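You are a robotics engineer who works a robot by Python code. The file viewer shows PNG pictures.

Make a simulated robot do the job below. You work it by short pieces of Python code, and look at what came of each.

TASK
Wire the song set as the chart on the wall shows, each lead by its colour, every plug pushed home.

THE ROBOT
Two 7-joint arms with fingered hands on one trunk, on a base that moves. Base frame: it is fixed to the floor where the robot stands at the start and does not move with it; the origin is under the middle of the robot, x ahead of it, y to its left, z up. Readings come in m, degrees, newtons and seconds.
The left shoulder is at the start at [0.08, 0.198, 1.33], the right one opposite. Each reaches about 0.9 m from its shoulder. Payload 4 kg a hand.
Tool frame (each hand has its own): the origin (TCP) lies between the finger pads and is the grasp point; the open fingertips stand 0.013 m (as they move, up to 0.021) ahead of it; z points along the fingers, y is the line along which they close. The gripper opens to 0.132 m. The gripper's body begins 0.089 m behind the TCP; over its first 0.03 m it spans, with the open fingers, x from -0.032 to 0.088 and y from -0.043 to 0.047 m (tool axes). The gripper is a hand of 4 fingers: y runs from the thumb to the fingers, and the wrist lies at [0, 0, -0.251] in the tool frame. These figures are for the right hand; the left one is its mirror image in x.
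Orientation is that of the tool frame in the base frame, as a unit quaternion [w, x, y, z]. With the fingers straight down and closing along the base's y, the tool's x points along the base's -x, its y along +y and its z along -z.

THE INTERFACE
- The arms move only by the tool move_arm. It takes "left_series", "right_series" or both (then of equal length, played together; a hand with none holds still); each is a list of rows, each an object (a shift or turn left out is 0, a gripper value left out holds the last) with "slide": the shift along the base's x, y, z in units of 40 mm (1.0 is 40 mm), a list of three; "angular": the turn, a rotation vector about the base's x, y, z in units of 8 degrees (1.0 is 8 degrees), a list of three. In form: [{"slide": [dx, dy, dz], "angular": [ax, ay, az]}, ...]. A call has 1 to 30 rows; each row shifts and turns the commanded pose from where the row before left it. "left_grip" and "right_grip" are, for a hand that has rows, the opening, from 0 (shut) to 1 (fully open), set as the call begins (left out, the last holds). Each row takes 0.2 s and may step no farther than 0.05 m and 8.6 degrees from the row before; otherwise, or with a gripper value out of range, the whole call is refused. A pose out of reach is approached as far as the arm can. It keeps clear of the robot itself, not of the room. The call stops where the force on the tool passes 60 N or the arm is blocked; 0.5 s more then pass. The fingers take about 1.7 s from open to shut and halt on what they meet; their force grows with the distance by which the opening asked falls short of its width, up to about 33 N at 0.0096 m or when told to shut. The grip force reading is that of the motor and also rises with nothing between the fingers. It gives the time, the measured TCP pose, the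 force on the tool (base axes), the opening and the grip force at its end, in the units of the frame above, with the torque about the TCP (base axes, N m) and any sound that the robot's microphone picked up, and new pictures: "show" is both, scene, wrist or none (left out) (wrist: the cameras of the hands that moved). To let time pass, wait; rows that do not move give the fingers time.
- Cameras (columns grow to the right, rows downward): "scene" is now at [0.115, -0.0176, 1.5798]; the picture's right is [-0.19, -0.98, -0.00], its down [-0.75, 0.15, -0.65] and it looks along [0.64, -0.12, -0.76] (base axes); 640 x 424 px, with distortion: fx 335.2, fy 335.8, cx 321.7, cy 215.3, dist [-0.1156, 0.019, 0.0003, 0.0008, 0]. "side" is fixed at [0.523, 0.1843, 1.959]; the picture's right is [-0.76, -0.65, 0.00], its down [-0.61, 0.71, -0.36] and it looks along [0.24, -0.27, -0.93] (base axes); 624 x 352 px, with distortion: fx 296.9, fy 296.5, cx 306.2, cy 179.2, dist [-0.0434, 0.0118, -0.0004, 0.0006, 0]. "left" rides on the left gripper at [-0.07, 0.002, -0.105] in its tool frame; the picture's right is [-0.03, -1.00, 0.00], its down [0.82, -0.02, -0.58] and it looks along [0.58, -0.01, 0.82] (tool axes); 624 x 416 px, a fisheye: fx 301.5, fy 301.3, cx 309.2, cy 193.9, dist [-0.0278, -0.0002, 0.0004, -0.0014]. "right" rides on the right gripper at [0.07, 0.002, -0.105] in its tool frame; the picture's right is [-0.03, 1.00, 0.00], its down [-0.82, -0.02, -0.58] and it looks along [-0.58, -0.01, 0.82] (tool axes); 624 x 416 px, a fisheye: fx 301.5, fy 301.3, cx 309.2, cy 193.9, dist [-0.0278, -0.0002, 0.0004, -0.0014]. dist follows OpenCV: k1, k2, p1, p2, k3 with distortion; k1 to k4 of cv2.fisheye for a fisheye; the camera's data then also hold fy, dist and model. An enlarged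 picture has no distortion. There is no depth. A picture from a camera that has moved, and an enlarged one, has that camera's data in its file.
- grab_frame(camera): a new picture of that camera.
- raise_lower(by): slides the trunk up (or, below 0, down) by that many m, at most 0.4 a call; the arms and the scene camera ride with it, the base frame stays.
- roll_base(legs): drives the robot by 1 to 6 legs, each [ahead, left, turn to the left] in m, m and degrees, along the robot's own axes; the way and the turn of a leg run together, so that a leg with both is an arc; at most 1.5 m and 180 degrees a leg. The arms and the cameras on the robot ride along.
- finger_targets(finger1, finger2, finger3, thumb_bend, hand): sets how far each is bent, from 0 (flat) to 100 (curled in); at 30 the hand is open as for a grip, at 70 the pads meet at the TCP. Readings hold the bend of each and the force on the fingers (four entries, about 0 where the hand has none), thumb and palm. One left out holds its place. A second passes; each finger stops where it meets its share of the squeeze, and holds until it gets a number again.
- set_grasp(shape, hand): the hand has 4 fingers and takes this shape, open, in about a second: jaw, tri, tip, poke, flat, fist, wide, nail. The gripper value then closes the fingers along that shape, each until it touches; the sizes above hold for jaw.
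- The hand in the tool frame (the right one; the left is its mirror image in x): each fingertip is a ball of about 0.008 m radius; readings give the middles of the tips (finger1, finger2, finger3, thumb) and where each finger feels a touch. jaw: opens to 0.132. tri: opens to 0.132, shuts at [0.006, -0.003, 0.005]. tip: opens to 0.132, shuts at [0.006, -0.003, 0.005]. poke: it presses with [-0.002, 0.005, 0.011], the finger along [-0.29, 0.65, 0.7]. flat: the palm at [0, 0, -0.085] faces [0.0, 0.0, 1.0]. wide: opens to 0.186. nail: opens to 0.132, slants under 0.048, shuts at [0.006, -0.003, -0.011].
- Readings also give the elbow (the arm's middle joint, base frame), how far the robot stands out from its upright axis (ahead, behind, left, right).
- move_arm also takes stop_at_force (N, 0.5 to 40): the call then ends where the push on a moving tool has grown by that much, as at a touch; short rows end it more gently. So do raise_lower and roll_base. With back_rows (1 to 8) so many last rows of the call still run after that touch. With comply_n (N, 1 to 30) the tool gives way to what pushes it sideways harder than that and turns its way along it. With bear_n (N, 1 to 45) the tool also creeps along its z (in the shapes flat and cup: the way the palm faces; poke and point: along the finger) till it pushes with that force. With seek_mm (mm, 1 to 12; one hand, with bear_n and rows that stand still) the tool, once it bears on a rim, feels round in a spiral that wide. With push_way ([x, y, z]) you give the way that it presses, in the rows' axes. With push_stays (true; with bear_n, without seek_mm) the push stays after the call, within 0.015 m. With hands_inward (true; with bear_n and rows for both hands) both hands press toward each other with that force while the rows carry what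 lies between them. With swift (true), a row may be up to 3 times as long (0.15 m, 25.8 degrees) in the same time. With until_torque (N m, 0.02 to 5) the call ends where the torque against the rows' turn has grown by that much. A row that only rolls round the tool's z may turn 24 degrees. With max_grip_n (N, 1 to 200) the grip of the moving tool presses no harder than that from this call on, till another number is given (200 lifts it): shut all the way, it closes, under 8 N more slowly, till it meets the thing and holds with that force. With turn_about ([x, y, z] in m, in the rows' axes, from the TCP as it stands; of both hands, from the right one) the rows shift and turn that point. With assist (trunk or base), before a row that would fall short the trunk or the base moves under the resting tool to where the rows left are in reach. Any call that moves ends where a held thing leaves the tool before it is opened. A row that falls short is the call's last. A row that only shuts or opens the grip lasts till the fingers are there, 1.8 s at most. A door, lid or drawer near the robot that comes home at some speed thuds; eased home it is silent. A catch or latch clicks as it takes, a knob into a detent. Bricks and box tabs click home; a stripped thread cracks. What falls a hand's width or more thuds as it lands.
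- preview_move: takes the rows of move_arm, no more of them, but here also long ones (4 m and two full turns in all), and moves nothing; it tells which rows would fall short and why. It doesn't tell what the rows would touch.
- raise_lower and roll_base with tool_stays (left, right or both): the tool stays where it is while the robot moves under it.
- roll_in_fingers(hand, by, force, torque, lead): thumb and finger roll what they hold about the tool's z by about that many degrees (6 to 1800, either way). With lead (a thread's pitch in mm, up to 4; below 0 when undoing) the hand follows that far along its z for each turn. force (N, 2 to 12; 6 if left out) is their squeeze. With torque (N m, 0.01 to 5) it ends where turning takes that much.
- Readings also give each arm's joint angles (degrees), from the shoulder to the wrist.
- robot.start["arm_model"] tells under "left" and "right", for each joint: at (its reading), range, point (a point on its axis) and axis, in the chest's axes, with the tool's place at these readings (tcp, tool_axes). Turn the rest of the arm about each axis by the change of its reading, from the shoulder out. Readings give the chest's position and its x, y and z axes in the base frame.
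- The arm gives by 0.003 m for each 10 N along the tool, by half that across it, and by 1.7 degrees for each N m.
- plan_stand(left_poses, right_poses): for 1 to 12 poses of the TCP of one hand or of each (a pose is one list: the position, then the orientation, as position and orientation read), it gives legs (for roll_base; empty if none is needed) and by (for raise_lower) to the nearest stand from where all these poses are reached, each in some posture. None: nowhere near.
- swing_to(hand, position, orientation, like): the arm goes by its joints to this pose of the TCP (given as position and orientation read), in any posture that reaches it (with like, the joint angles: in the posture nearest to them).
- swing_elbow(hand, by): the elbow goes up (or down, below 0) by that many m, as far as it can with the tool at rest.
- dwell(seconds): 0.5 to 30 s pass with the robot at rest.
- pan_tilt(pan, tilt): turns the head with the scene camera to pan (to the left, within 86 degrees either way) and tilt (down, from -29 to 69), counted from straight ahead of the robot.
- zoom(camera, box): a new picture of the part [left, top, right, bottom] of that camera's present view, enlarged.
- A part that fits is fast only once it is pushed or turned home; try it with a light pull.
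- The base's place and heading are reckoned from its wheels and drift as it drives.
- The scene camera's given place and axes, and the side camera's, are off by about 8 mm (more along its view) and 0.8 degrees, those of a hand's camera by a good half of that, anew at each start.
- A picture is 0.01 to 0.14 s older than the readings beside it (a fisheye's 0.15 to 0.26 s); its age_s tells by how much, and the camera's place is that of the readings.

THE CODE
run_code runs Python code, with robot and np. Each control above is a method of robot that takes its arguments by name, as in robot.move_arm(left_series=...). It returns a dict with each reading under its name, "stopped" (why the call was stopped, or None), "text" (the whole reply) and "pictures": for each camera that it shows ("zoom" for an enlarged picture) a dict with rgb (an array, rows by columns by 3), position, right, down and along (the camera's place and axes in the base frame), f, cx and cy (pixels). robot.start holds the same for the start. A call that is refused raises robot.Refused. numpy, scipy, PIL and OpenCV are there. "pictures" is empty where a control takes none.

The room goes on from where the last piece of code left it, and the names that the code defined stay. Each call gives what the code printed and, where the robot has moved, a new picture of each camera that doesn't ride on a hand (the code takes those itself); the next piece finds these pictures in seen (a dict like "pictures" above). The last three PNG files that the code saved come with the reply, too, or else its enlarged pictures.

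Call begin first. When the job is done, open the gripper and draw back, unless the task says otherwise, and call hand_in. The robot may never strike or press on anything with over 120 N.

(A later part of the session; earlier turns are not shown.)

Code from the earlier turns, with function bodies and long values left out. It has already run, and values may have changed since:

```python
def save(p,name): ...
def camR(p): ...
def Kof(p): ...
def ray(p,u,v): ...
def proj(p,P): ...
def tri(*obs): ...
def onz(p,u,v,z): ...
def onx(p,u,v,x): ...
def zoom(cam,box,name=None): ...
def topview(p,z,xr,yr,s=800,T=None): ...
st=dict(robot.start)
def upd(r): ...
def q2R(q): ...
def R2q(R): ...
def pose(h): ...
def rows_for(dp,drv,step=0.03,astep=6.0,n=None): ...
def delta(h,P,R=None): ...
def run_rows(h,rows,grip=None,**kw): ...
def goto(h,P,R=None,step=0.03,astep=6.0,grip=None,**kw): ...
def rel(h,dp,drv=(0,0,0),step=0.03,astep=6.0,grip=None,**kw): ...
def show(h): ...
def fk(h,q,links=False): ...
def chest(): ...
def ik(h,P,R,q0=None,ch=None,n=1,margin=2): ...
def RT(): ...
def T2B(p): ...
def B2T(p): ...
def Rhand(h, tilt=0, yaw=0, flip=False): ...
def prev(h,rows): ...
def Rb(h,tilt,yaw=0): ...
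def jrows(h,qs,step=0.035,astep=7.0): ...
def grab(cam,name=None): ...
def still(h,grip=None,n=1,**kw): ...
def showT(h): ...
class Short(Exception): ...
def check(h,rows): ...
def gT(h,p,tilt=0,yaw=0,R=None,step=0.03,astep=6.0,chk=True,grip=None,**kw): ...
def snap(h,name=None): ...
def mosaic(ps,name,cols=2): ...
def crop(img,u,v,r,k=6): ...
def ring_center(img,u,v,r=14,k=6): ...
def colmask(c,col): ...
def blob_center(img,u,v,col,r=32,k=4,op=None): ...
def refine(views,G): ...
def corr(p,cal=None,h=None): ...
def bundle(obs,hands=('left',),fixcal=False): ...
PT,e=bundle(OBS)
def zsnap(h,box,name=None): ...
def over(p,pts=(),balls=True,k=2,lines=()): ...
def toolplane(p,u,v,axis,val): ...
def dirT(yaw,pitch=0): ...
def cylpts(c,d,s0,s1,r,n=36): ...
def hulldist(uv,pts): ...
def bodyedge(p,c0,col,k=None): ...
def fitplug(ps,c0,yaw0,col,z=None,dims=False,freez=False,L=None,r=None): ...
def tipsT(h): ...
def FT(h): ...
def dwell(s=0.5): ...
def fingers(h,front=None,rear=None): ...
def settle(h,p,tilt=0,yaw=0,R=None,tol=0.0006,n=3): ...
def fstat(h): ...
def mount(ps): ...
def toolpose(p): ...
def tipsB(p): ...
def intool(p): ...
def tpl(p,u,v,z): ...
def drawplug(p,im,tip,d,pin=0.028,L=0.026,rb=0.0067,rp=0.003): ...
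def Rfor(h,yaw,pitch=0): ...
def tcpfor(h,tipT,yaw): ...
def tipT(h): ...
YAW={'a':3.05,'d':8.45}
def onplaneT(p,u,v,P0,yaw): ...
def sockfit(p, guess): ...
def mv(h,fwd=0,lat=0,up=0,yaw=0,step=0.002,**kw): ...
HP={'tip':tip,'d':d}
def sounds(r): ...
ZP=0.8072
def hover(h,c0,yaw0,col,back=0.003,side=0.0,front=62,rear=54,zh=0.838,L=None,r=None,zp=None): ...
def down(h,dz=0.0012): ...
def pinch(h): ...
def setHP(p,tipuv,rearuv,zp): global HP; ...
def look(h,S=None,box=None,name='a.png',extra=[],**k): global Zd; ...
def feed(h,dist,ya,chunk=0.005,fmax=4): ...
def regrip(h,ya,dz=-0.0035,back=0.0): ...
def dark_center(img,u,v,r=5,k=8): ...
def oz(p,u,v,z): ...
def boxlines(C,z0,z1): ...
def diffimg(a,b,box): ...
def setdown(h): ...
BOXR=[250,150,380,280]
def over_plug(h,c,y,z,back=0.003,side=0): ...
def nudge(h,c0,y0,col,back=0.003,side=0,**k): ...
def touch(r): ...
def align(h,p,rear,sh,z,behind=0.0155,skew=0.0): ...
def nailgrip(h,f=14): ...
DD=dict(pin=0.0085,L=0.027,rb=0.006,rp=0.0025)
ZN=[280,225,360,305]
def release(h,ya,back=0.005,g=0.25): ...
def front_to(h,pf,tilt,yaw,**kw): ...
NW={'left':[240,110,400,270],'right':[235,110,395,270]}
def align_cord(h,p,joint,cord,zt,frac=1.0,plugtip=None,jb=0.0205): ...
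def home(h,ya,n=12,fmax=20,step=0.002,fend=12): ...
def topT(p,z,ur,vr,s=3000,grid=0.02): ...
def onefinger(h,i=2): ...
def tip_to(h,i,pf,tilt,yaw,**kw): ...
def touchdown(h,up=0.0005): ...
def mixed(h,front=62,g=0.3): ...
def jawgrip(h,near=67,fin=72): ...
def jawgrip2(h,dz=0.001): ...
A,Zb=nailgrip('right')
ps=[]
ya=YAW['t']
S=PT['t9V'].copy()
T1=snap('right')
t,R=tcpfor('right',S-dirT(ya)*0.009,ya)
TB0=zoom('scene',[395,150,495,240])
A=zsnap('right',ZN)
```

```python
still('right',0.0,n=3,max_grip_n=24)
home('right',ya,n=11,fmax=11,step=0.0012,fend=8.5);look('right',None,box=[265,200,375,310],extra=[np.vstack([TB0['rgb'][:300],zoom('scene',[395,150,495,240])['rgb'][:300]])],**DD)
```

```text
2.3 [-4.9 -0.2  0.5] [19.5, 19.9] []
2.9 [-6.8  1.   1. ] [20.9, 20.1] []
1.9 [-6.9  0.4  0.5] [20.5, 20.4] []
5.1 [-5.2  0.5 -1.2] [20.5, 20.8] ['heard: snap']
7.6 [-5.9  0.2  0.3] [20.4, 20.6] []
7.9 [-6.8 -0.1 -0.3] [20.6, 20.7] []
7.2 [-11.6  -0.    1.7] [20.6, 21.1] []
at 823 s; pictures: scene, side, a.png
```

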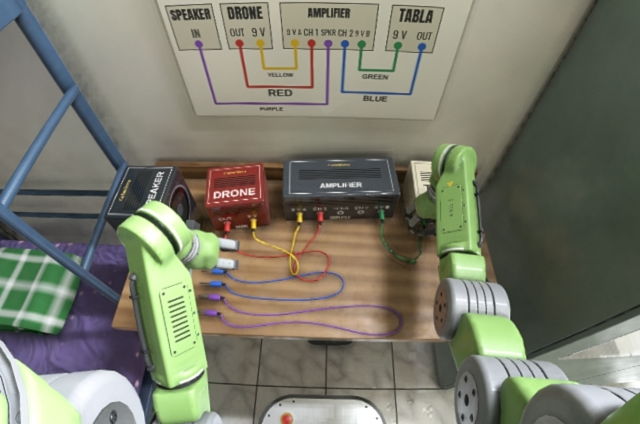

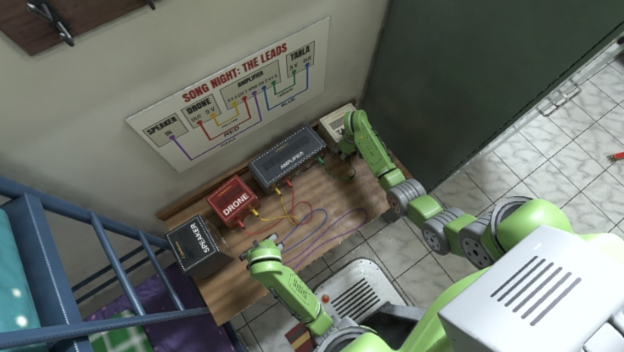

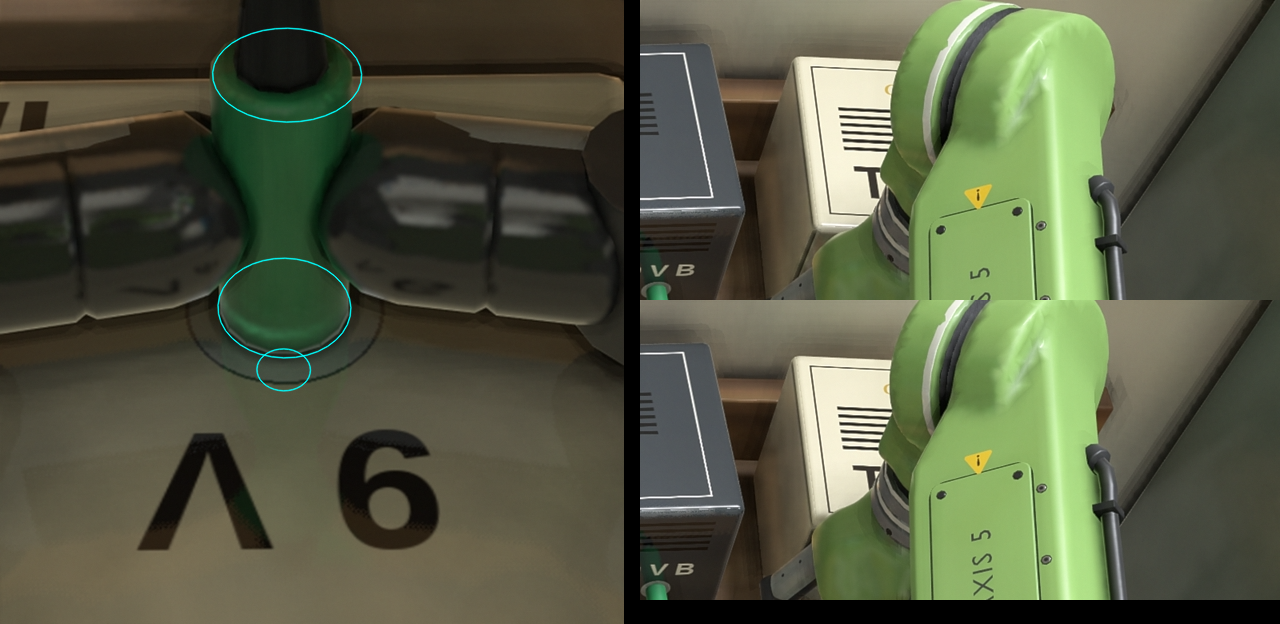

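```python
release('right',ya,back=0.005,g=0.25)
gT('right',[0.70,-0.14,0.95],10,0,grip=1.0);dwell();A=snap('right')
gT('right',[0.62,-0.21,0.96],20,0,grip=0.3)
upd(robot.set_grasp(shape='jaw',hand='left'))
gT('left',[0.68,0.18,0.93],8,0);dwell();B=snap('left');C=zsnap('left',[180,40,380,200])
mosaic([topT(A,0.805,(0.62,0.88),(-0.26,0.02),s=2200),topT(B,0.805,(0.58,0.86),(0.03,0.33),s=2100),C],'a.png')
```

```text
eased [ 3.1 -0.4 -0.4]
at 837 s; pictures: scene, side, a.png
```

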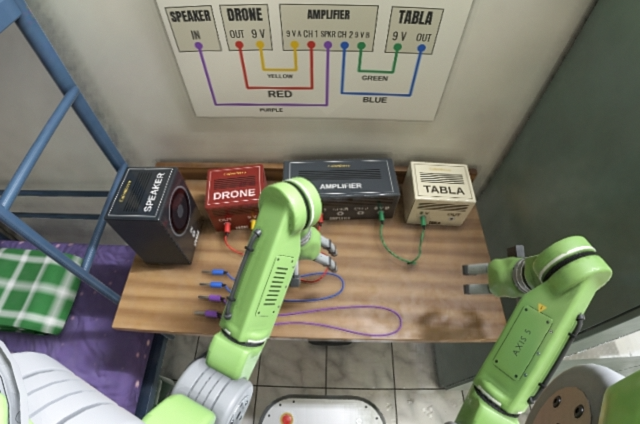

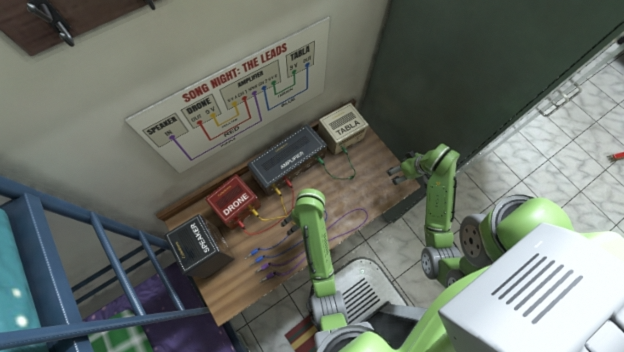

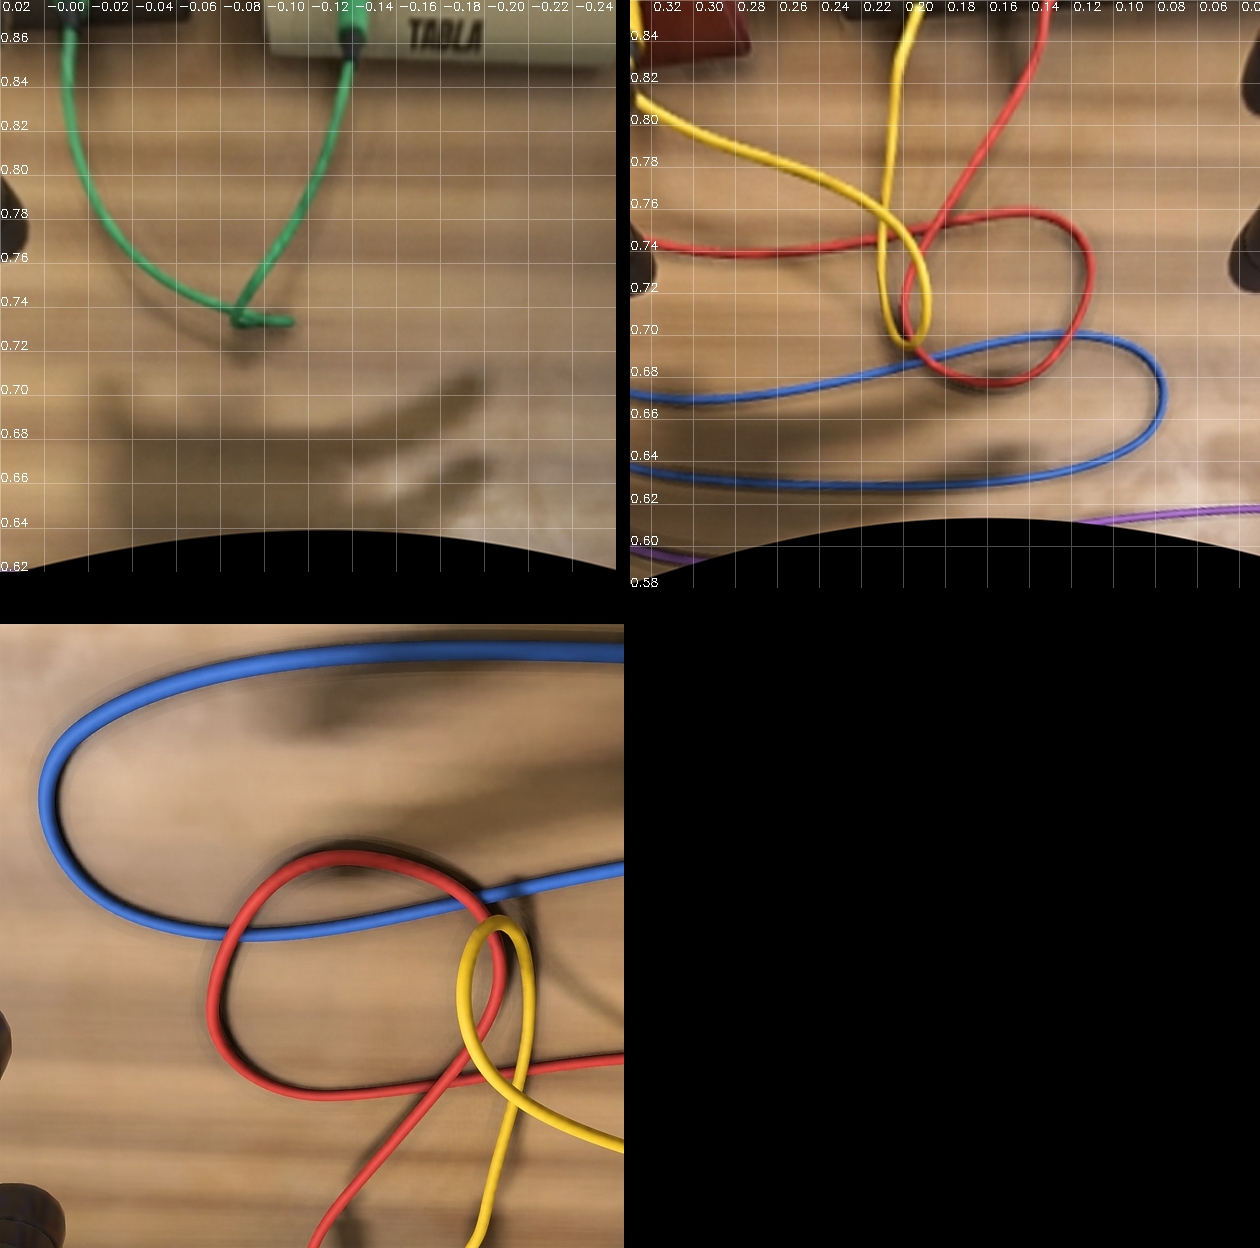

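```python
for cz in(1.335,1.28):
    ch=(chest()[0]*[1,1,0]+[0,0,cz],chest()[1])
    for h,p,t,y in[('right',[0.663,0.371,0.815],0,89),('right',[0.663,0.371,0.86],0,89),('right',[0.83,-0.218,0.85],0,-3),('left',[0.885,-0.135,0.94],45,-38),('left',[0.885,-0.135,0.94],55,-38)]:
        e,q=ik(h,T2B(p),Rhand(h,t,y),ch=ch,q0=[-30,20,20,60,140,120,0])[0];print(cz,h,p,t,round(e,3),q.round())
```

```text
1.335 right [0.663, 0.371, 0.815] 0 0.0 [-53.  45.   3.  37. 148. 102.  21.]
1.335 right [0.663, 0.371, 0.86] 0 0.0 [-53.  40.  10.  44. 142. 115.  15.]
1.335 right [0.83, -0.218, 0.85] 0 0.0 [ 15.  30.  15.  54. 138. 122.  36.]
1.335 left [0.885, -0.135, 0.94] 45 0.0 [-38.  36.   8.  56. 162.  64.  74.]
1.335 left [0.885, -0.135, 0.94] 55 0.057 [-39.  39. -12.  73. 162.  52.  80.]
1.28 right [0.663, 0.371, 0.815] 0 0.0 [-53.  40.  12.  44. 141. 117.  14.]
1.28 right [0.663, 0.371, 0.86] 0 0.0 [-53.  38.  18.  47. 134. 128.   7.]
1.28 right [0.83, -0.218, 0.85] 0 0.0 [ 15.  28.  22.  57. 130. 135.  27.]
1.28 left [0.885, -0.135, 0.94] 45 0.0 [-38.  35.  13.  60. 159.  74.  70.]
1.28 left [0.885, -0.135, 0.94] 55 0.003 [-39.  40. -12.  81. 162.  63.  74.]
at 837 s; pictures: none, as the robot has not moved
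```

```python
gT('left',[0.63,0.38,0.97],20,0,grip=0.2);gT('left',[0.54,0.52,0.98],25,35);showT('left');print(st['stands out'])
upd(robot.set_grasp(shape='nail',hand='right'));still('right',0.3,n=2)
gT('right',[0.62,0.0,0.93],10,20);gT('right',[0.64,0.22,0.91],5,60);gT('right',[0.663,0.365,0.87],0,89);showT('right')
fingers('right',front=58);fingers('right',front=62);dwell();A=snap('right')
cc,yy=fitplug([A],[0.6633,0.3916,ZP],89,'blue')
gT('right',over_plug('right',cc,yy,0.834,back=0.004),0,yy,step=0.008,stop_at_force=4);dwell();B=zsnap('right',NW['right'])
mosaic([over(B,[cc],k=1),snap('right')],'a.png')
```

```text
left pT [0.5397 0.5223 0.9804] zT [ 0.3468  0.2486 -0.9044] xT [0.7397 0.5205 0.4267] FT [-0.4  0.3 -0.2] w 0.0268 q [47.5, -36.6, 39.4, 129.0, 133.7, 136.5, 29.3] chest 1.332
[0.408, 0.275, 0.459, 0.402]
right pT [0.6662 0.3671 0.8711] zT [ 0.0012  0.0016 -1.    ] xT [-0.0136 -0.9999 -0.0016] FT [ 0.4 -0.9  0. ] w 0.0388 q [-52.3, 36.6, 16.7, 42.7, 140.2, 117.9, 13.1] chest 1.332
blue c [0.6634 0.3928 0.8072] yaw 89.7 L 0.0270 r 0.0070 rms mm 0.45
at 857 s; pictures: scene, side, a.png
```

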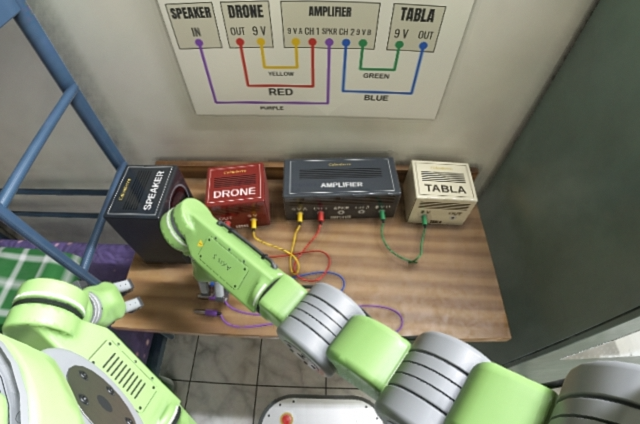

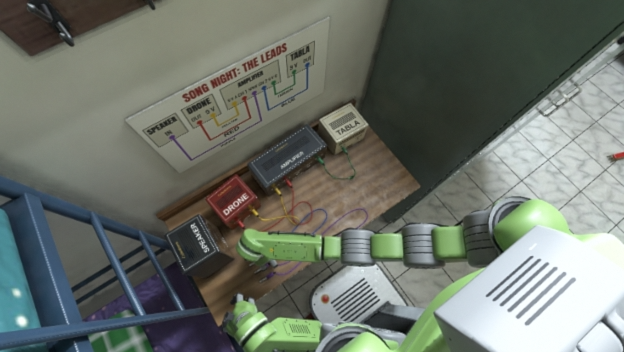

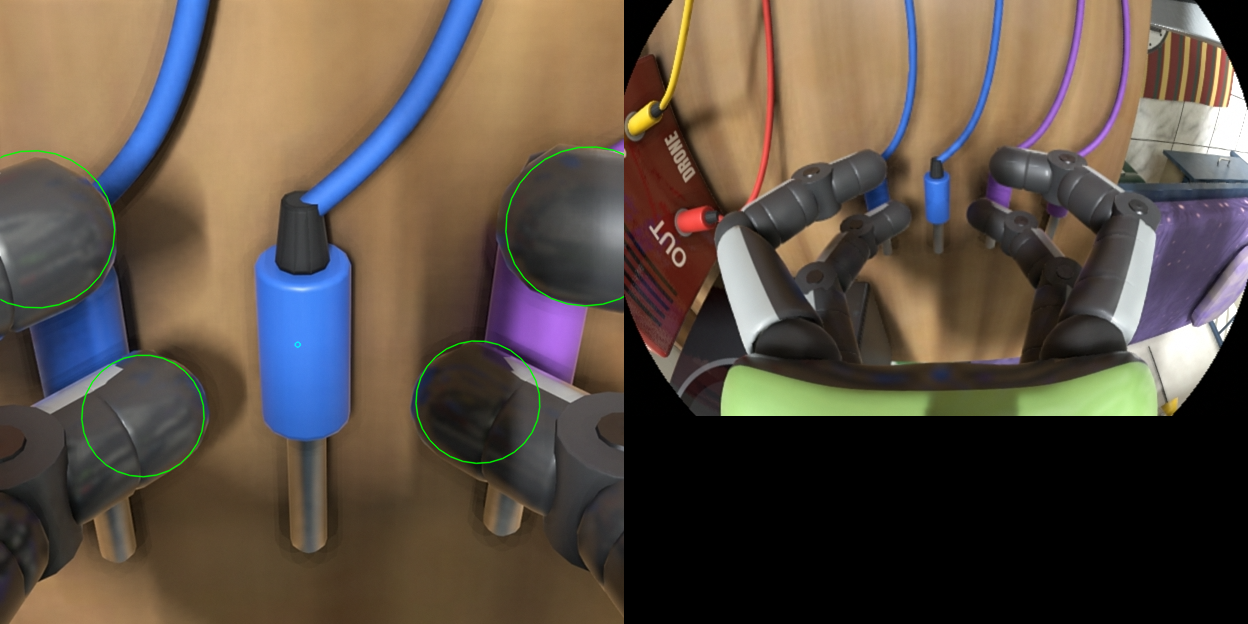

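```python
align('right',B,(303,266),(306,412),pose('right')[0][2]-ZP,behind=0.017)
fingers('right',front=64)
A,Zb=jawgrip2('right',0.0008);mosaic([over(A,k=1),over(Zb,k=1)],'a.png')
```

```text
len 0.026639234905596797 turn -0.0 shift [0.0005 0.     0.    ]
down z 0.8151 [ 0.2 -0.3  0.2] [0.0, 0.1, 0.1, 0.1, 0.0, 0.1]
['right_touch: [-, [-0.0182, 0.0074, 0.0076], [-0.0179, -0.0071, 0.0064], -]']
bend [62.0, 67.0, 67.0, 44.0] ff [0.0, 8.3, 8.1, 0.1, 0.0, 0.0] gf 7.8 tips [[0.0178, 0.0284, -0.0105], [-0.0175, 0.0118, 0.0067], [-0.0176, -0.0113, 0.0067], [0.0184, -0.0275, -0.0101]] F [ 0.1 -1.1  0.7]
z 0.8169
['right_touch: [-, [-0.018, 0.0075, 0.0075], [-0.0182, -0.0067, 0.0077], -]']
bend [62.0, 67.0, 67.0, 44.0] ff [0.0, 7.6, 7.7, 0.0, 0.0, 0.1] gf 7.9 tips [[0.0178, 0.0284, -0.0105], [-0.0175, 0.0118, 0.0067], [-0.0176, -0.0113, 0.0067], [0.0184, -0.0275, -0.0101]] F [0.1 0.7 0.2]
at 865 s; pictures: scene, side, a.png
```

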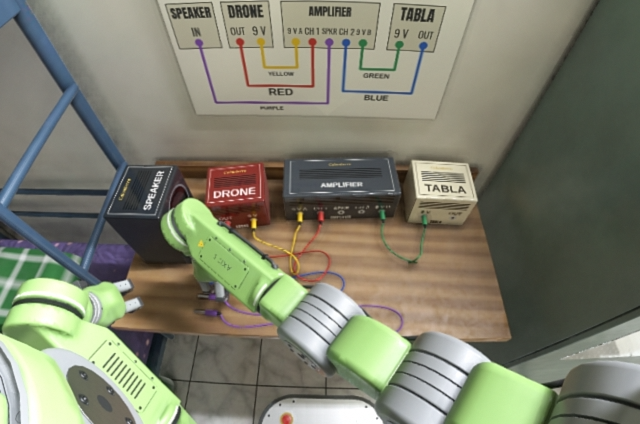

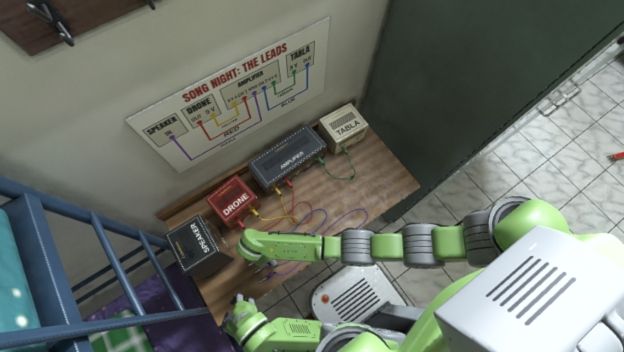

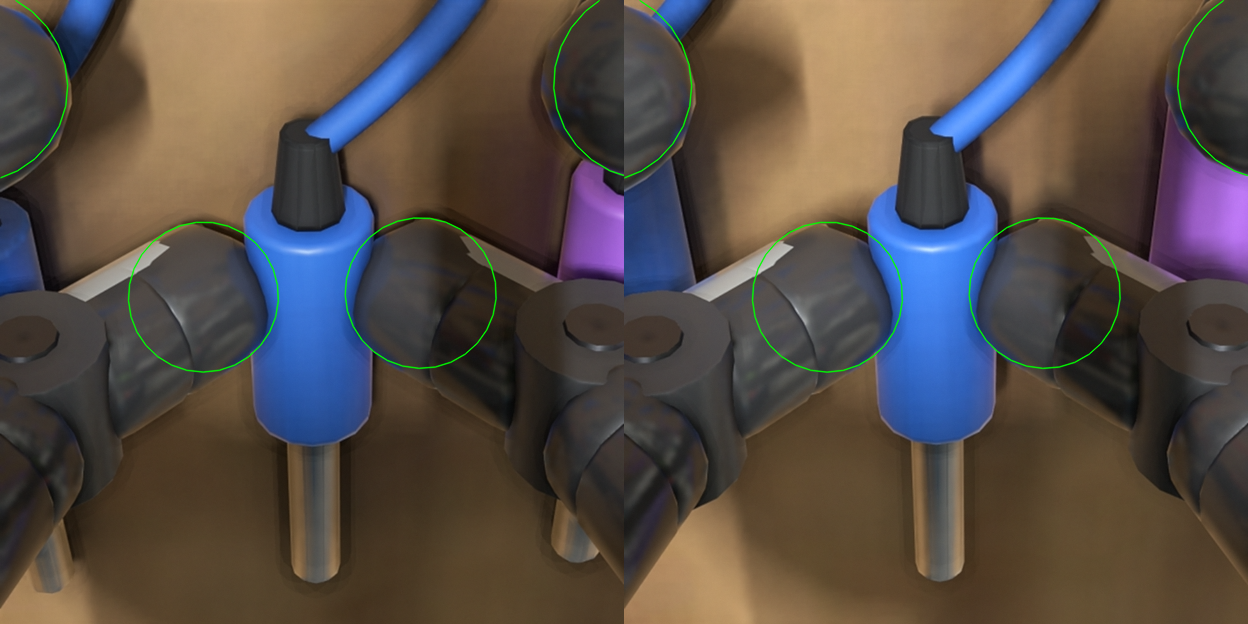

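```python
setHP(Zb,(316,566),(309,218),0.0092)
ps=[]
for p_,y in[([0.655,0.33,0.875],85),([0.63,0.15,0.89],50),([0.62,-0.02,0.885],20),([0.64,-0.19,0.875],0)]:
    gT('right',p_,0,y,step=0.01,astep=3);print(st['right_finger forces'][1:3],FT('right'),st['right_joint angles']);ps.append(zoom('side',[220,120,420,300]))
    if min(st['right_finger forces'][1:3])<5: break
mosaic(ps,'a.png');zsnap('right',BOXR,'b.png')
```

```text
{'tip': array([-0.0638,  0.0002,  0.0092]), 'd': array([-1.    ,  0.0011,  0.    ])} 0.054485184729981075
[7.7, 7.5] [-0.5  0.6 -0.1] [-50.8, 25.4, 24.6, 51.7, 135.0, 126.9, 11.0]
[7.6, 7.4] [ 0.  -0.1 -0.1] [-36.5, -12.0, 47.1, 78.9, 116.9, 151.3, 13.2]
[7.3, 7.1] [ 0.2 -0.5  0. ] [-11.0, -27.8, 48.8, 92.9, 117.4, 151.0, 17.9]
[7.1, 6.7] [-0.  -0.2  0.1] [18.8, -21.6, 47.3, 87.3, 119.9, 148.0, 10.9]
at 879 s; pictures: scene, side, a.png, b.png
```

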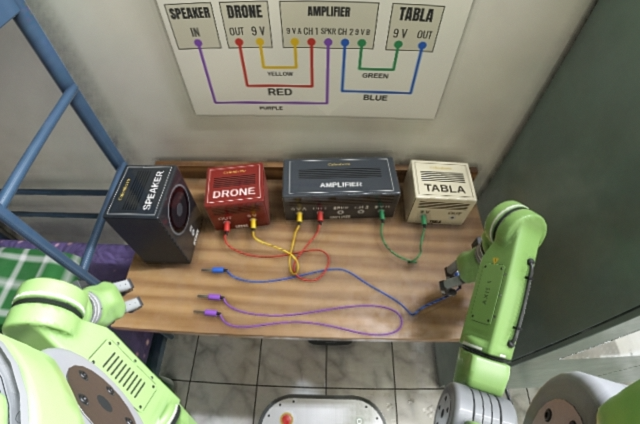

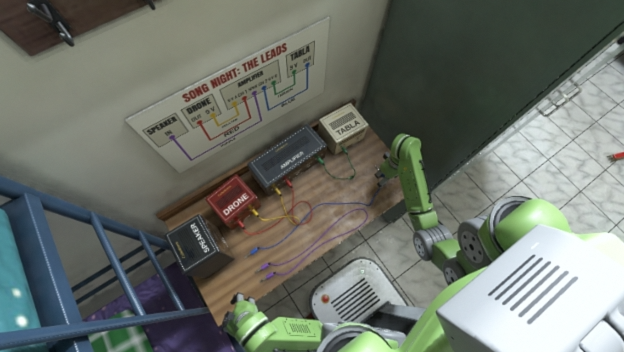

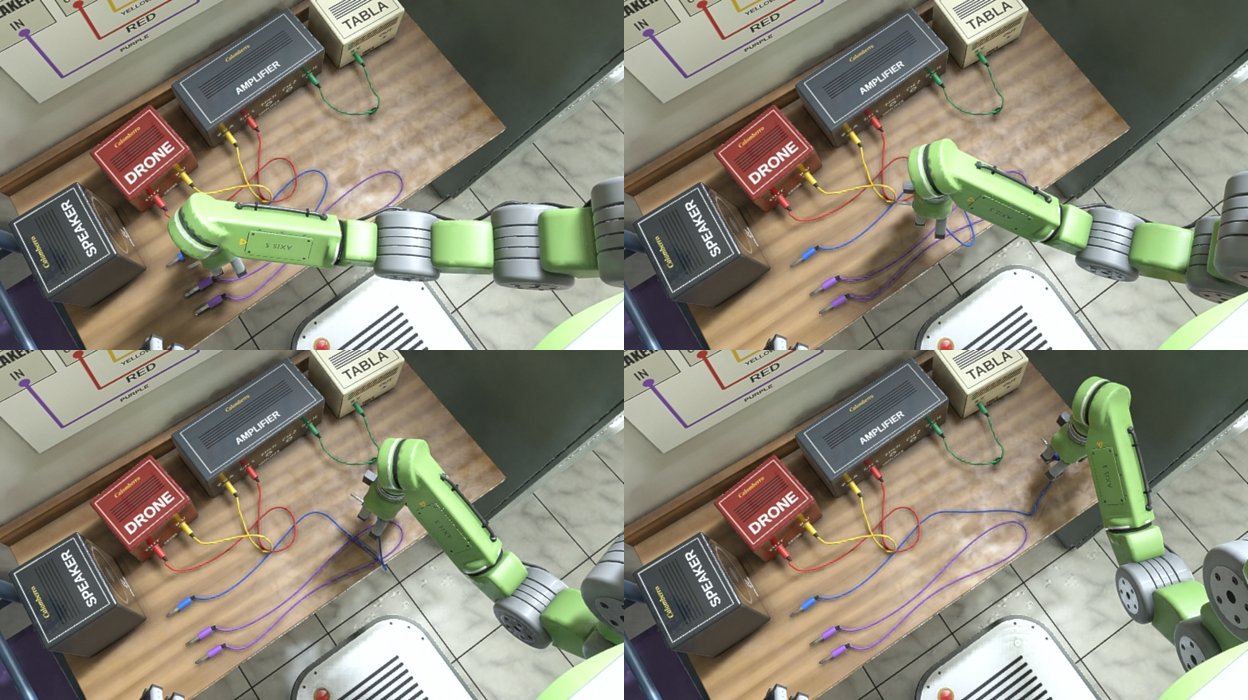

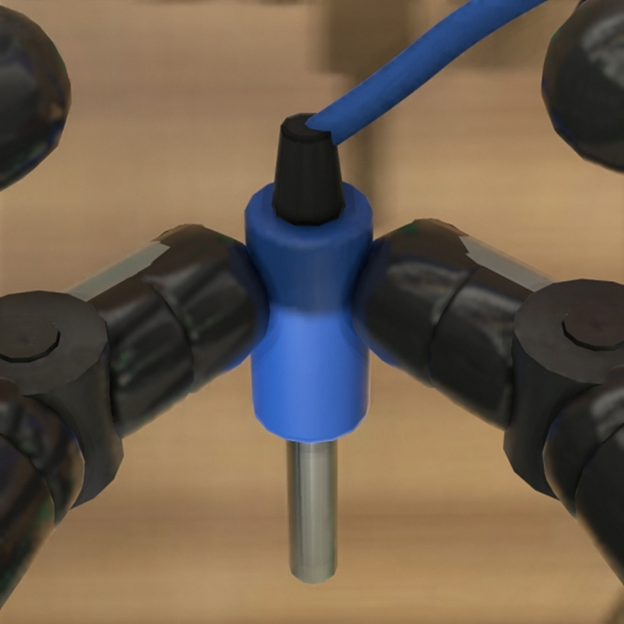

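```python
Zb=zsnap('right',BOXR);setHP(Zb,(313,567),(308,214),0.0094)
S=PT['tOUT']+[-0.002,-0.001,0];S[2]=0.8405;ya=YAW['t']
t,R=tcpfor('right',S-dirT(ya)*0.035,ya);gT('right',t+[0,0,0.004],R=R,step=0.008,astep=3);print(st['right_finger forces'])
t,R=tcpfor('right',S-dirT(ya)*0.007,ya);gT('right',t,R=R,step=0.004,stop_at_force=4);dwell();showT('right');print(tipT('right'),S);fstat('right')
ZBR=[272,225,358,311]
look('right',S,box=ZBR,extra=[snap('right')])
```

```text
{'tip': array([-0.0642, -0.0002,  0.0094]), 'd': array([-1.    , -0.0041,  0.    ])} 0.05527956907165806
[0.0, 7.0, 6.6, 0.1, 0.0, 0.0]
right pT [ 0.7766 -0.2161  0.8494] zT [ 0.002   0.0002 -1.    ] xT [-0.9989  0.0474 -0.002 ] FT [-0.5 -0.4 -0.7] w 0.0402 q [16.4, 13.2, 26.8, 63.9, 132.7, 130.7, 28.5] chest 1.331
[ 0.8408 -0.2193  0.8401] [ 0.8472 -0.22    0.8405]
bend [62.0, 67.0, 67.0, 44.0] ff [0.0, 7.0, 6.5, 0.0, 0.0, 0.0] gf 7.0 tips [[0.0178, 0.0284, -0.0105], [-0.0175, 0.0118, 0.0067], [-0.0176, -0.0113, 0.0067], [0.0184, -0.0275, -0.0101]] F [-0.5 -0.4 -0.7]
at 885 s; pictures: scene, side, a.png
```

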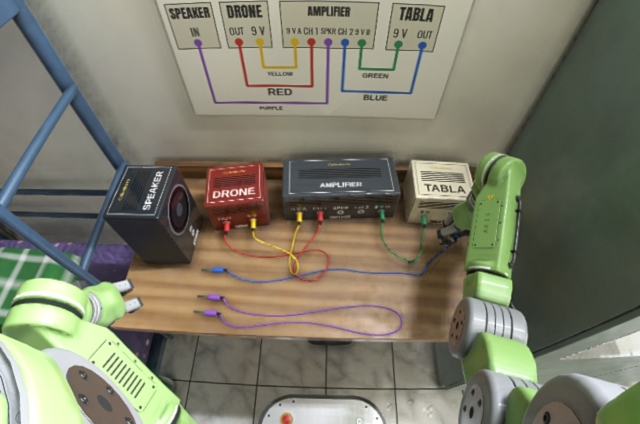

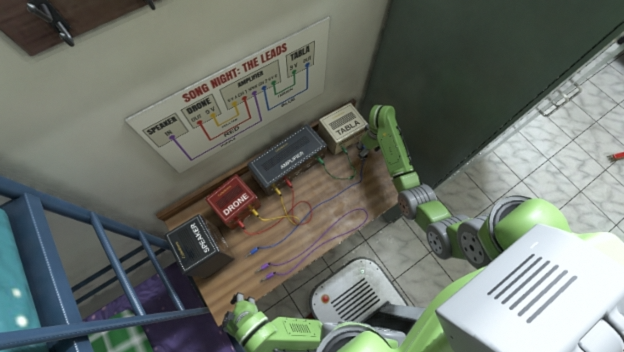

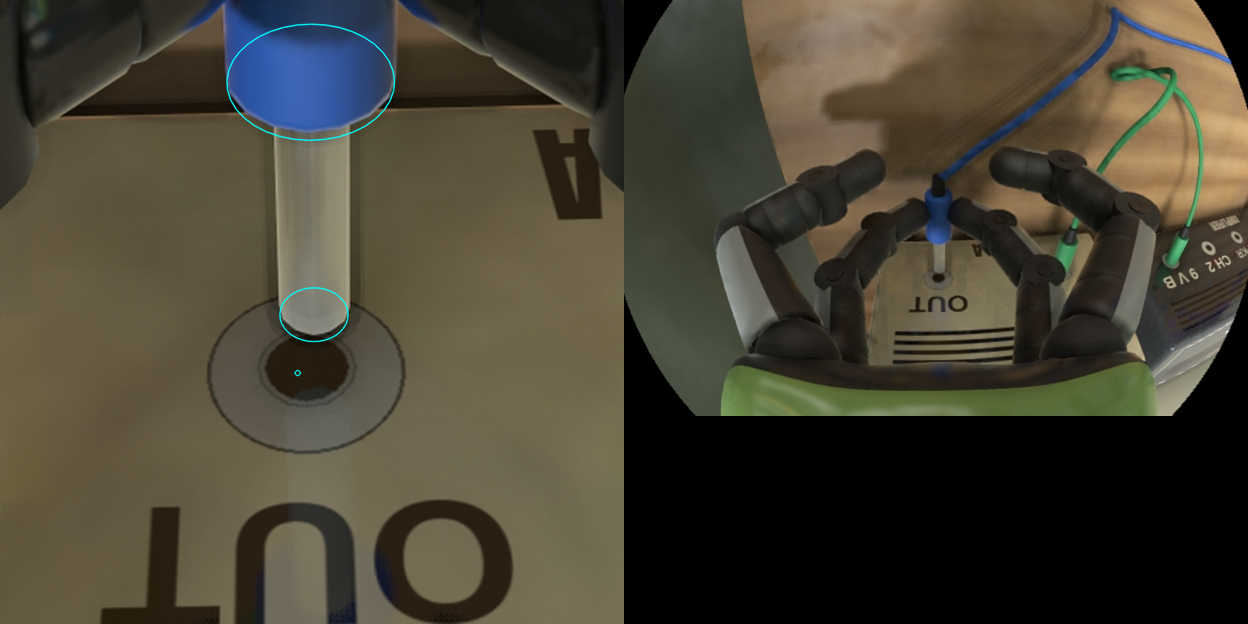

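```python
mv('right',0.0015,-0.0008,0.0009,ya);dwell();A=zsnap('right',ZBR)
feed('right',0.023,ya,chunk=0.004,fmax=4.2);look('right',None,box=ZBR,extra=[A])
```

```text
[ 0.8463 -0.2217  0.8408] [-0.7 -0.1  0.2] [7.1, 6.4]
[ 0.8508 -0.2213  0.8416] [0.7 0.4 0.4] [7.1, 6.5]
[ 0.8534 -0.2205  0.8408] [-0.1 -0.   0.2] [7.0, 6.5]
[ 0.8587 -0.2219  0.8411] [-2.4  0.5  0.2] [7.0, 6.3]
STOPPED: stopped in row 4 (right hand): the force on the tool changed by as much as was asked; the commanded pose now lies on the row's line, as far along as the tool got
[ 0.8607 -0.2201  0.8396] [-4.   0.6 -0.2] [7.1, 6.9]
at 894 s; pictures: scene, side, a.png
```

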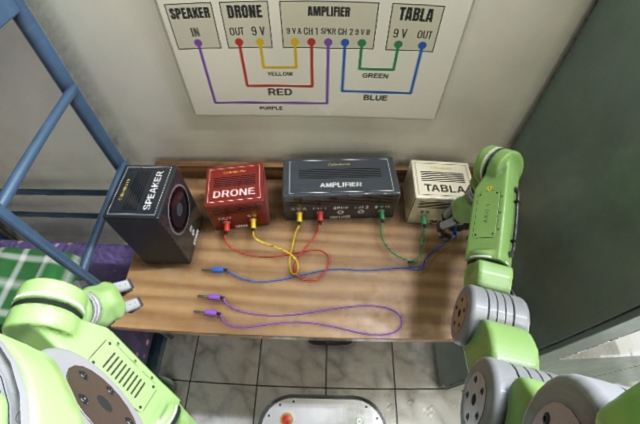

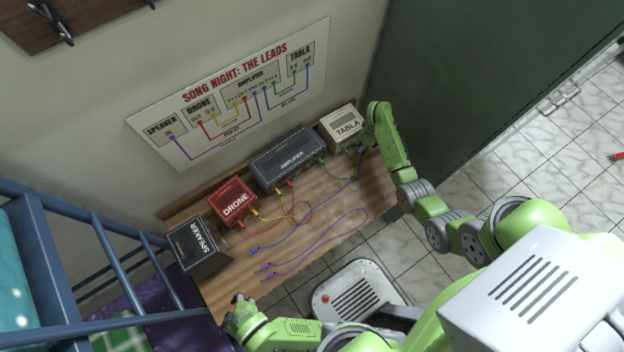

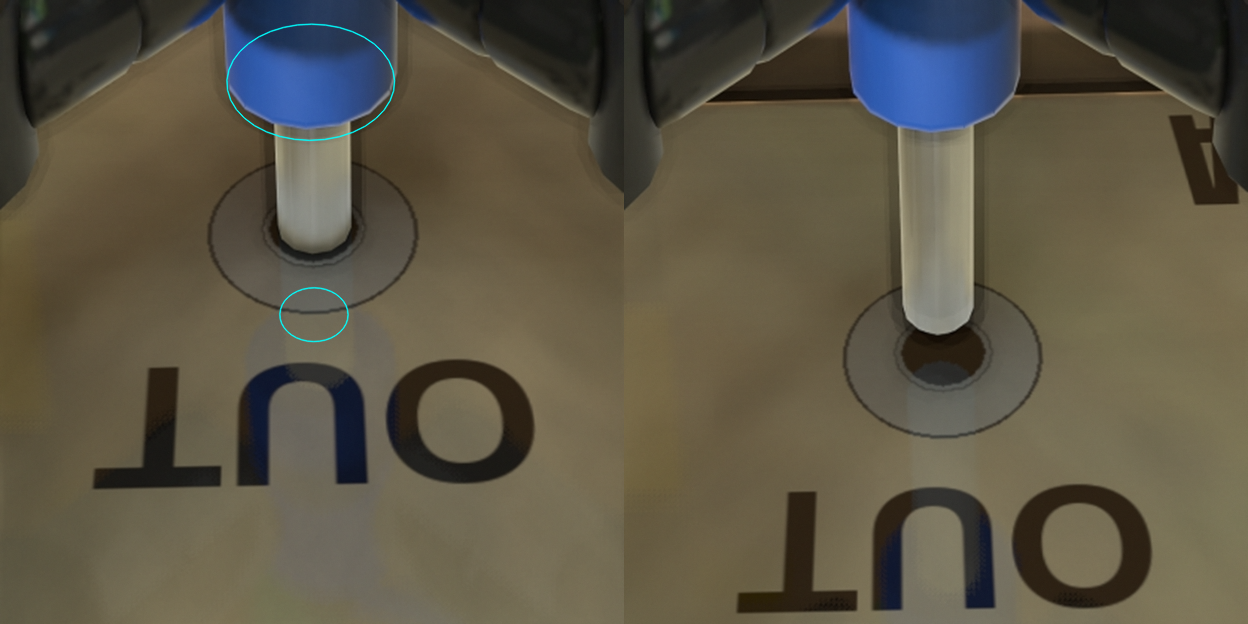

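```python
mv('right',0.003,0,0,ya,step=0.001);dwell();print(FT('right'))
def regrip_nail(h,ya,back=0.001):
    mv(h,-0.002,0,0,ya);fingers(h,front=62);still(h,0.2,n=4);dwell()
    zp=HP['tip'][2];mv(h,-back,0,-(zp+0.0115),ya,step=0.003,stop_at_force=4)
    r=still(h,0.0,n=5,max_grip_n=200);r=dwell();touch(r);fstat(h)
    HP['tip']=HP['tip']*[1,1,0]+[0,0,-0.0115]
regrip_nail('right',ya);A=zsnap('right',NW['right'])
upd(robot.set_grasp(shape='jaw',hand='left'));still('left',0.05,n=2)
gT('left',[0.64,0.36,1.02],25,0);gT('left',[0.78,0.08,1.03],38,-25);gT('left',[0.885,-0.13,0.975],42,-32,step=0.02);showT('left');dwell();print(tipsT('left'),FT('right'))
mosaic([over(A,k=1),snap('left')],'a.png')
```

```text
[-3.2  0.3  0.2]
['right_touch: [-, [-0.0178, 0.0075, -0.0106], [-0.0176, -0.0072, -0.0124], -]']
bend [76.0, 74.0, 74.0, 83.0] ff [0.0, 26.8, 27.4, 0.1, 0.0, 0.0] gf 33.0 tips [[0.0179, 0.0042, -0.0098], [-0.0182, 0.0109, -0.0122], [-0.0178, -0.0108, -0.013], [0.0192, -0.0049, -0.0097]] F [-0.2 -0.1 -0.7]
left pT [ 0.8857 -0.1301  0.9723] zT [ 0.5685 -0.3551 -0.7421] xT [ 0.6321 -0.3889  0.6702] FT [ 0.  -1.2 -0.9] w 0.006 q [-39.9, 38.2, 6.9, 62.0, 152.3, 76.9, 77.2] chest 1.333
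[[ 0.8721 -0.1345  0.9564]
 [ 0.8937 -0.1486  0.9804]
 [ 0.9058 -0.1297  0.9809]
 [ 0.8831 -0.1162  0.9552]] [-0.3  0.7  0.1]
at 917 s; pictures: scene, side, a.png
```

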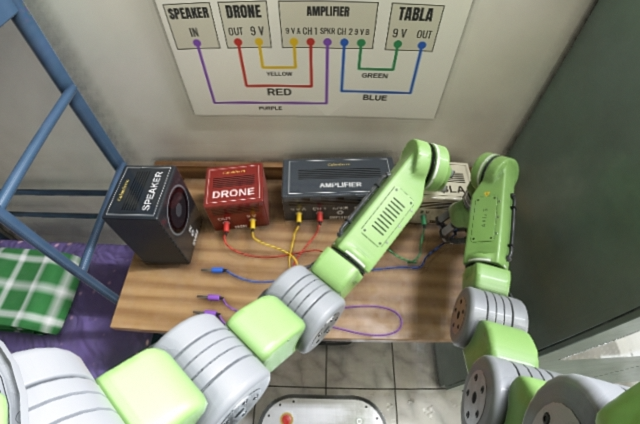

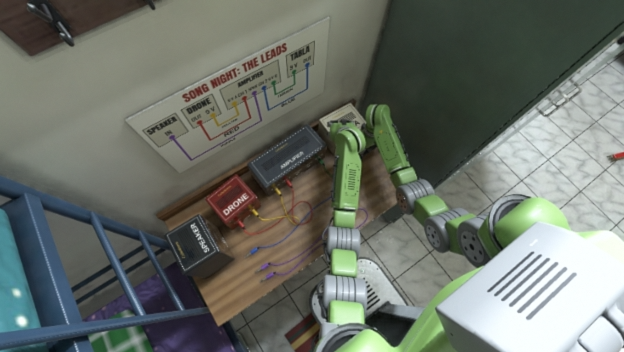

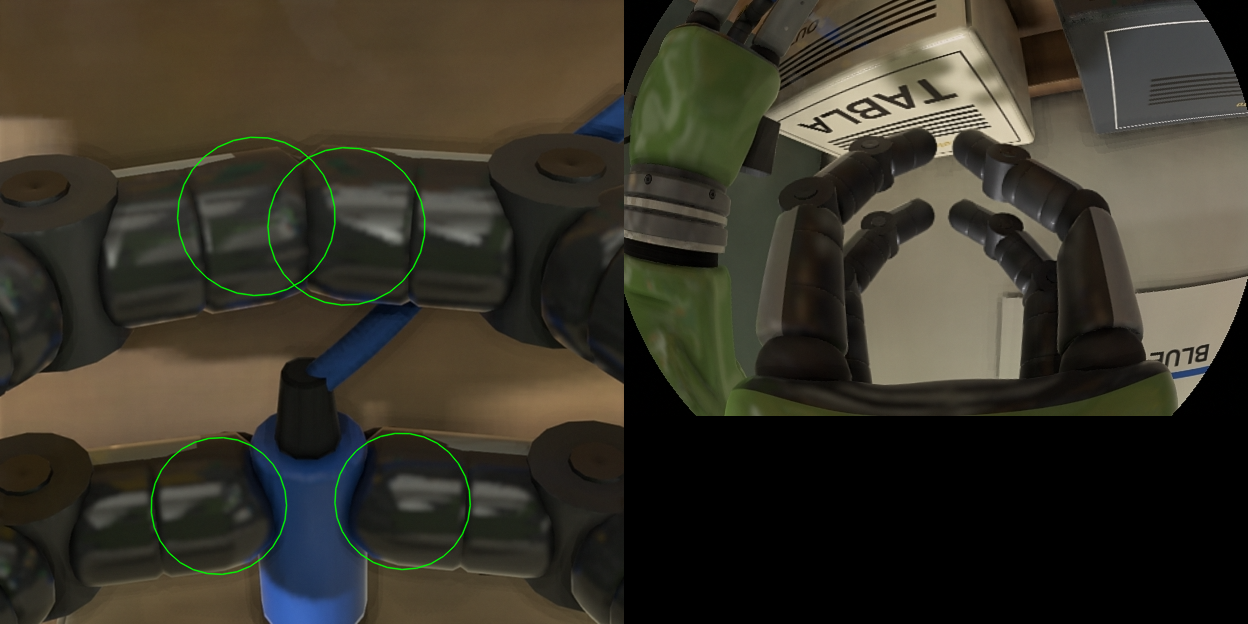

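```python
def press(h,f=10):
    r=rel(h,[0,0,-0.06],step=0.003,stop_at_force=7);dwell()
    for i in range(6):
        if FT(h)[2]>f: break
        rel(h,[0,0,-0.0015]);dwell()
    print('press',FT(h),tipsT(h)[:,2])
rel('left',T2B([0.006,-0.014,0]),step=0.01,stop_at_force=5);press('left',9)
sn=home('right',ya,n=16,fmax=20,step=0.002,fend=14);print(sn,FT('left'))
look('right',None,box=[255,190,385,320],extra=[snap('left')])
```

```text
STOPPED: stopped in row 12 (left hand): the force on the tool changed by as much as was asked; the commanded pose now lies on the row's line, as far along as the tool got
press [0.3 1.6 9.5] [0.9313 0.9548 0.9553 0.9308]
1.6 [-2.9  0.9  0.8] [27.2, 28.2] []
2.6 [-4.   0.8  0.1] [27.4, 27.9] []
4.0 [-5.3  0.2  0.5] [27.6, 28.0] []
4.4 [-8.4  2.1  1.6] [28.4, 28.0] []
6.5 [-13.    1.4   2.6] [28.8, 28.4] []
10.0 [-10.6   1.    2.5] [28.6, 28.8] []
10.9 [-10.1   0.5   0.7] [28.6, 29.5] []
14.1 [-12.    1.5   2.6] [29.3, 29.2] []
15.4 [-11.1   0.3   2.4] [28.5, 29.8] []
16.6 [-12.    0.3   3.4] [28.9, 29.7] ['heard: snap']
18.8 [-12.9  -1.    2.5] [28.2, 30.4] []
21.7 [-14.   -2.7   1.8] [27.6, 31.8] []
21.6 [-15.5  -3.4   2.4] [27.8, 31.7] []
True [-0.2 -1.   7. ]
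at 942 s; pictures: scene, side, a.png
```

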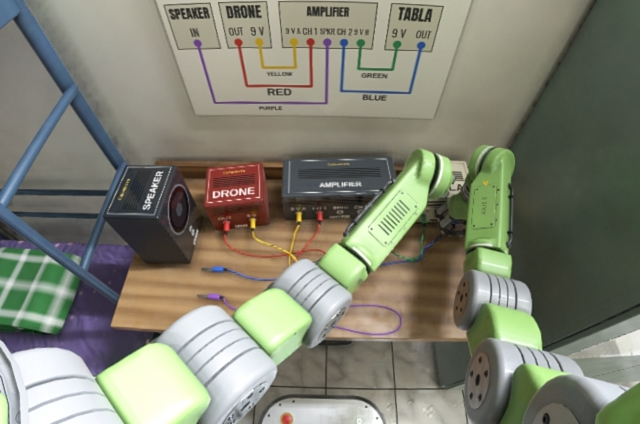

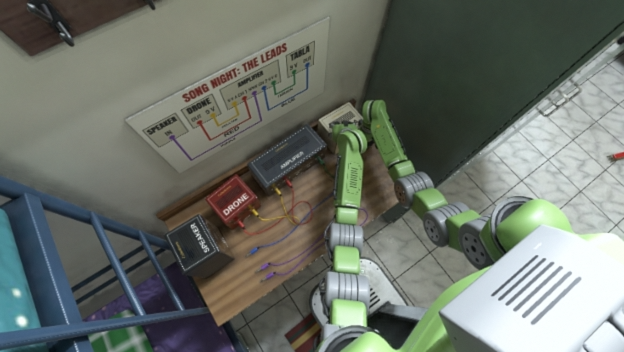

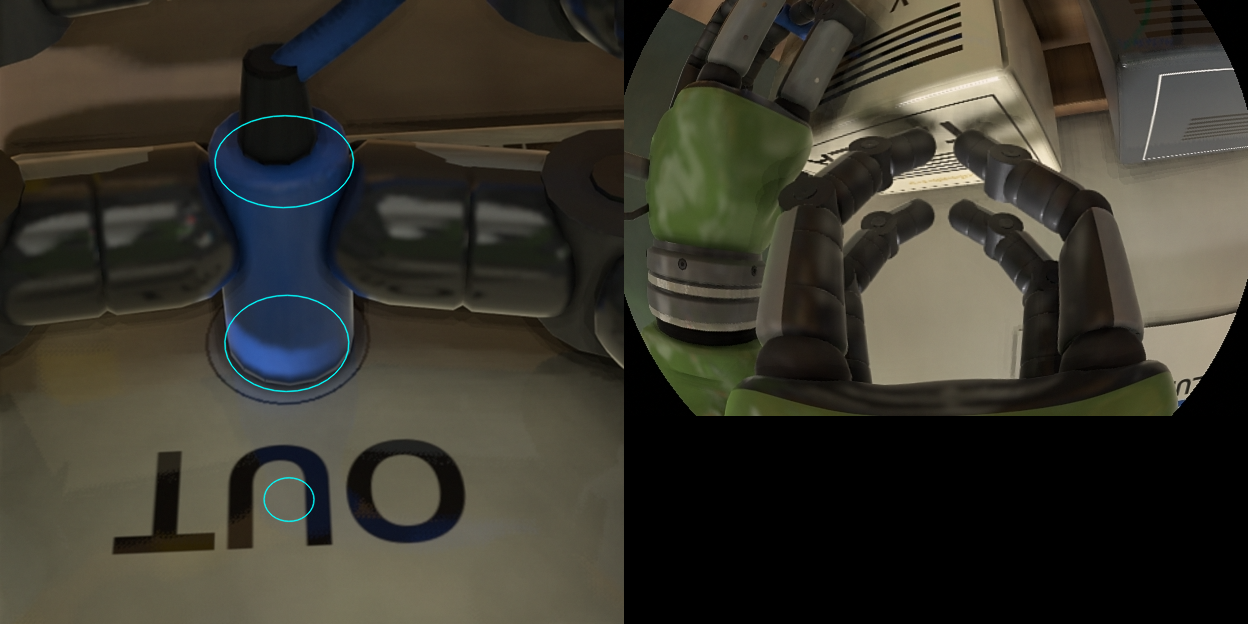

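```python
release('right',ya,back=0.007,g=0.22)
r=rel('left',[0,0,0.05],step=0.01)
if r['stopped']: rel('left',[0,0,0.035],step=0.01)
gT('left',[0.78,0.08,1.03],38,-25)
gT('right',[0.72,-0.20,0.94],8,0,grip=1.0);dwell();A=snap('right');gT('right',[0.60,-0.22,0.96],20,0,grip=0.3)
gT('left',[0.68,0.28,0.96],10,30);upd(robot.set_grasp(shape='nail',hand='left'));still('left',0.3,n=5)
gT('left',[0.70,0.355,0.87],0,88);fingers('left',front=58);fingers('left',front=62);dwell();B=snap('left')
mosaic([A,B,zoom('scene',[190,150,500,340])],'a.png')
```

```text
eased [ 1.5 -2.4 -1.2]
STOPPED: stopped in row 5 (right hand): the force on the tool changed by as much as was asked (hand on the other arm); the commanded pose now lies on the row's line, as far along as the tool got
at 970 s; pictures: scene, side, a.png
```

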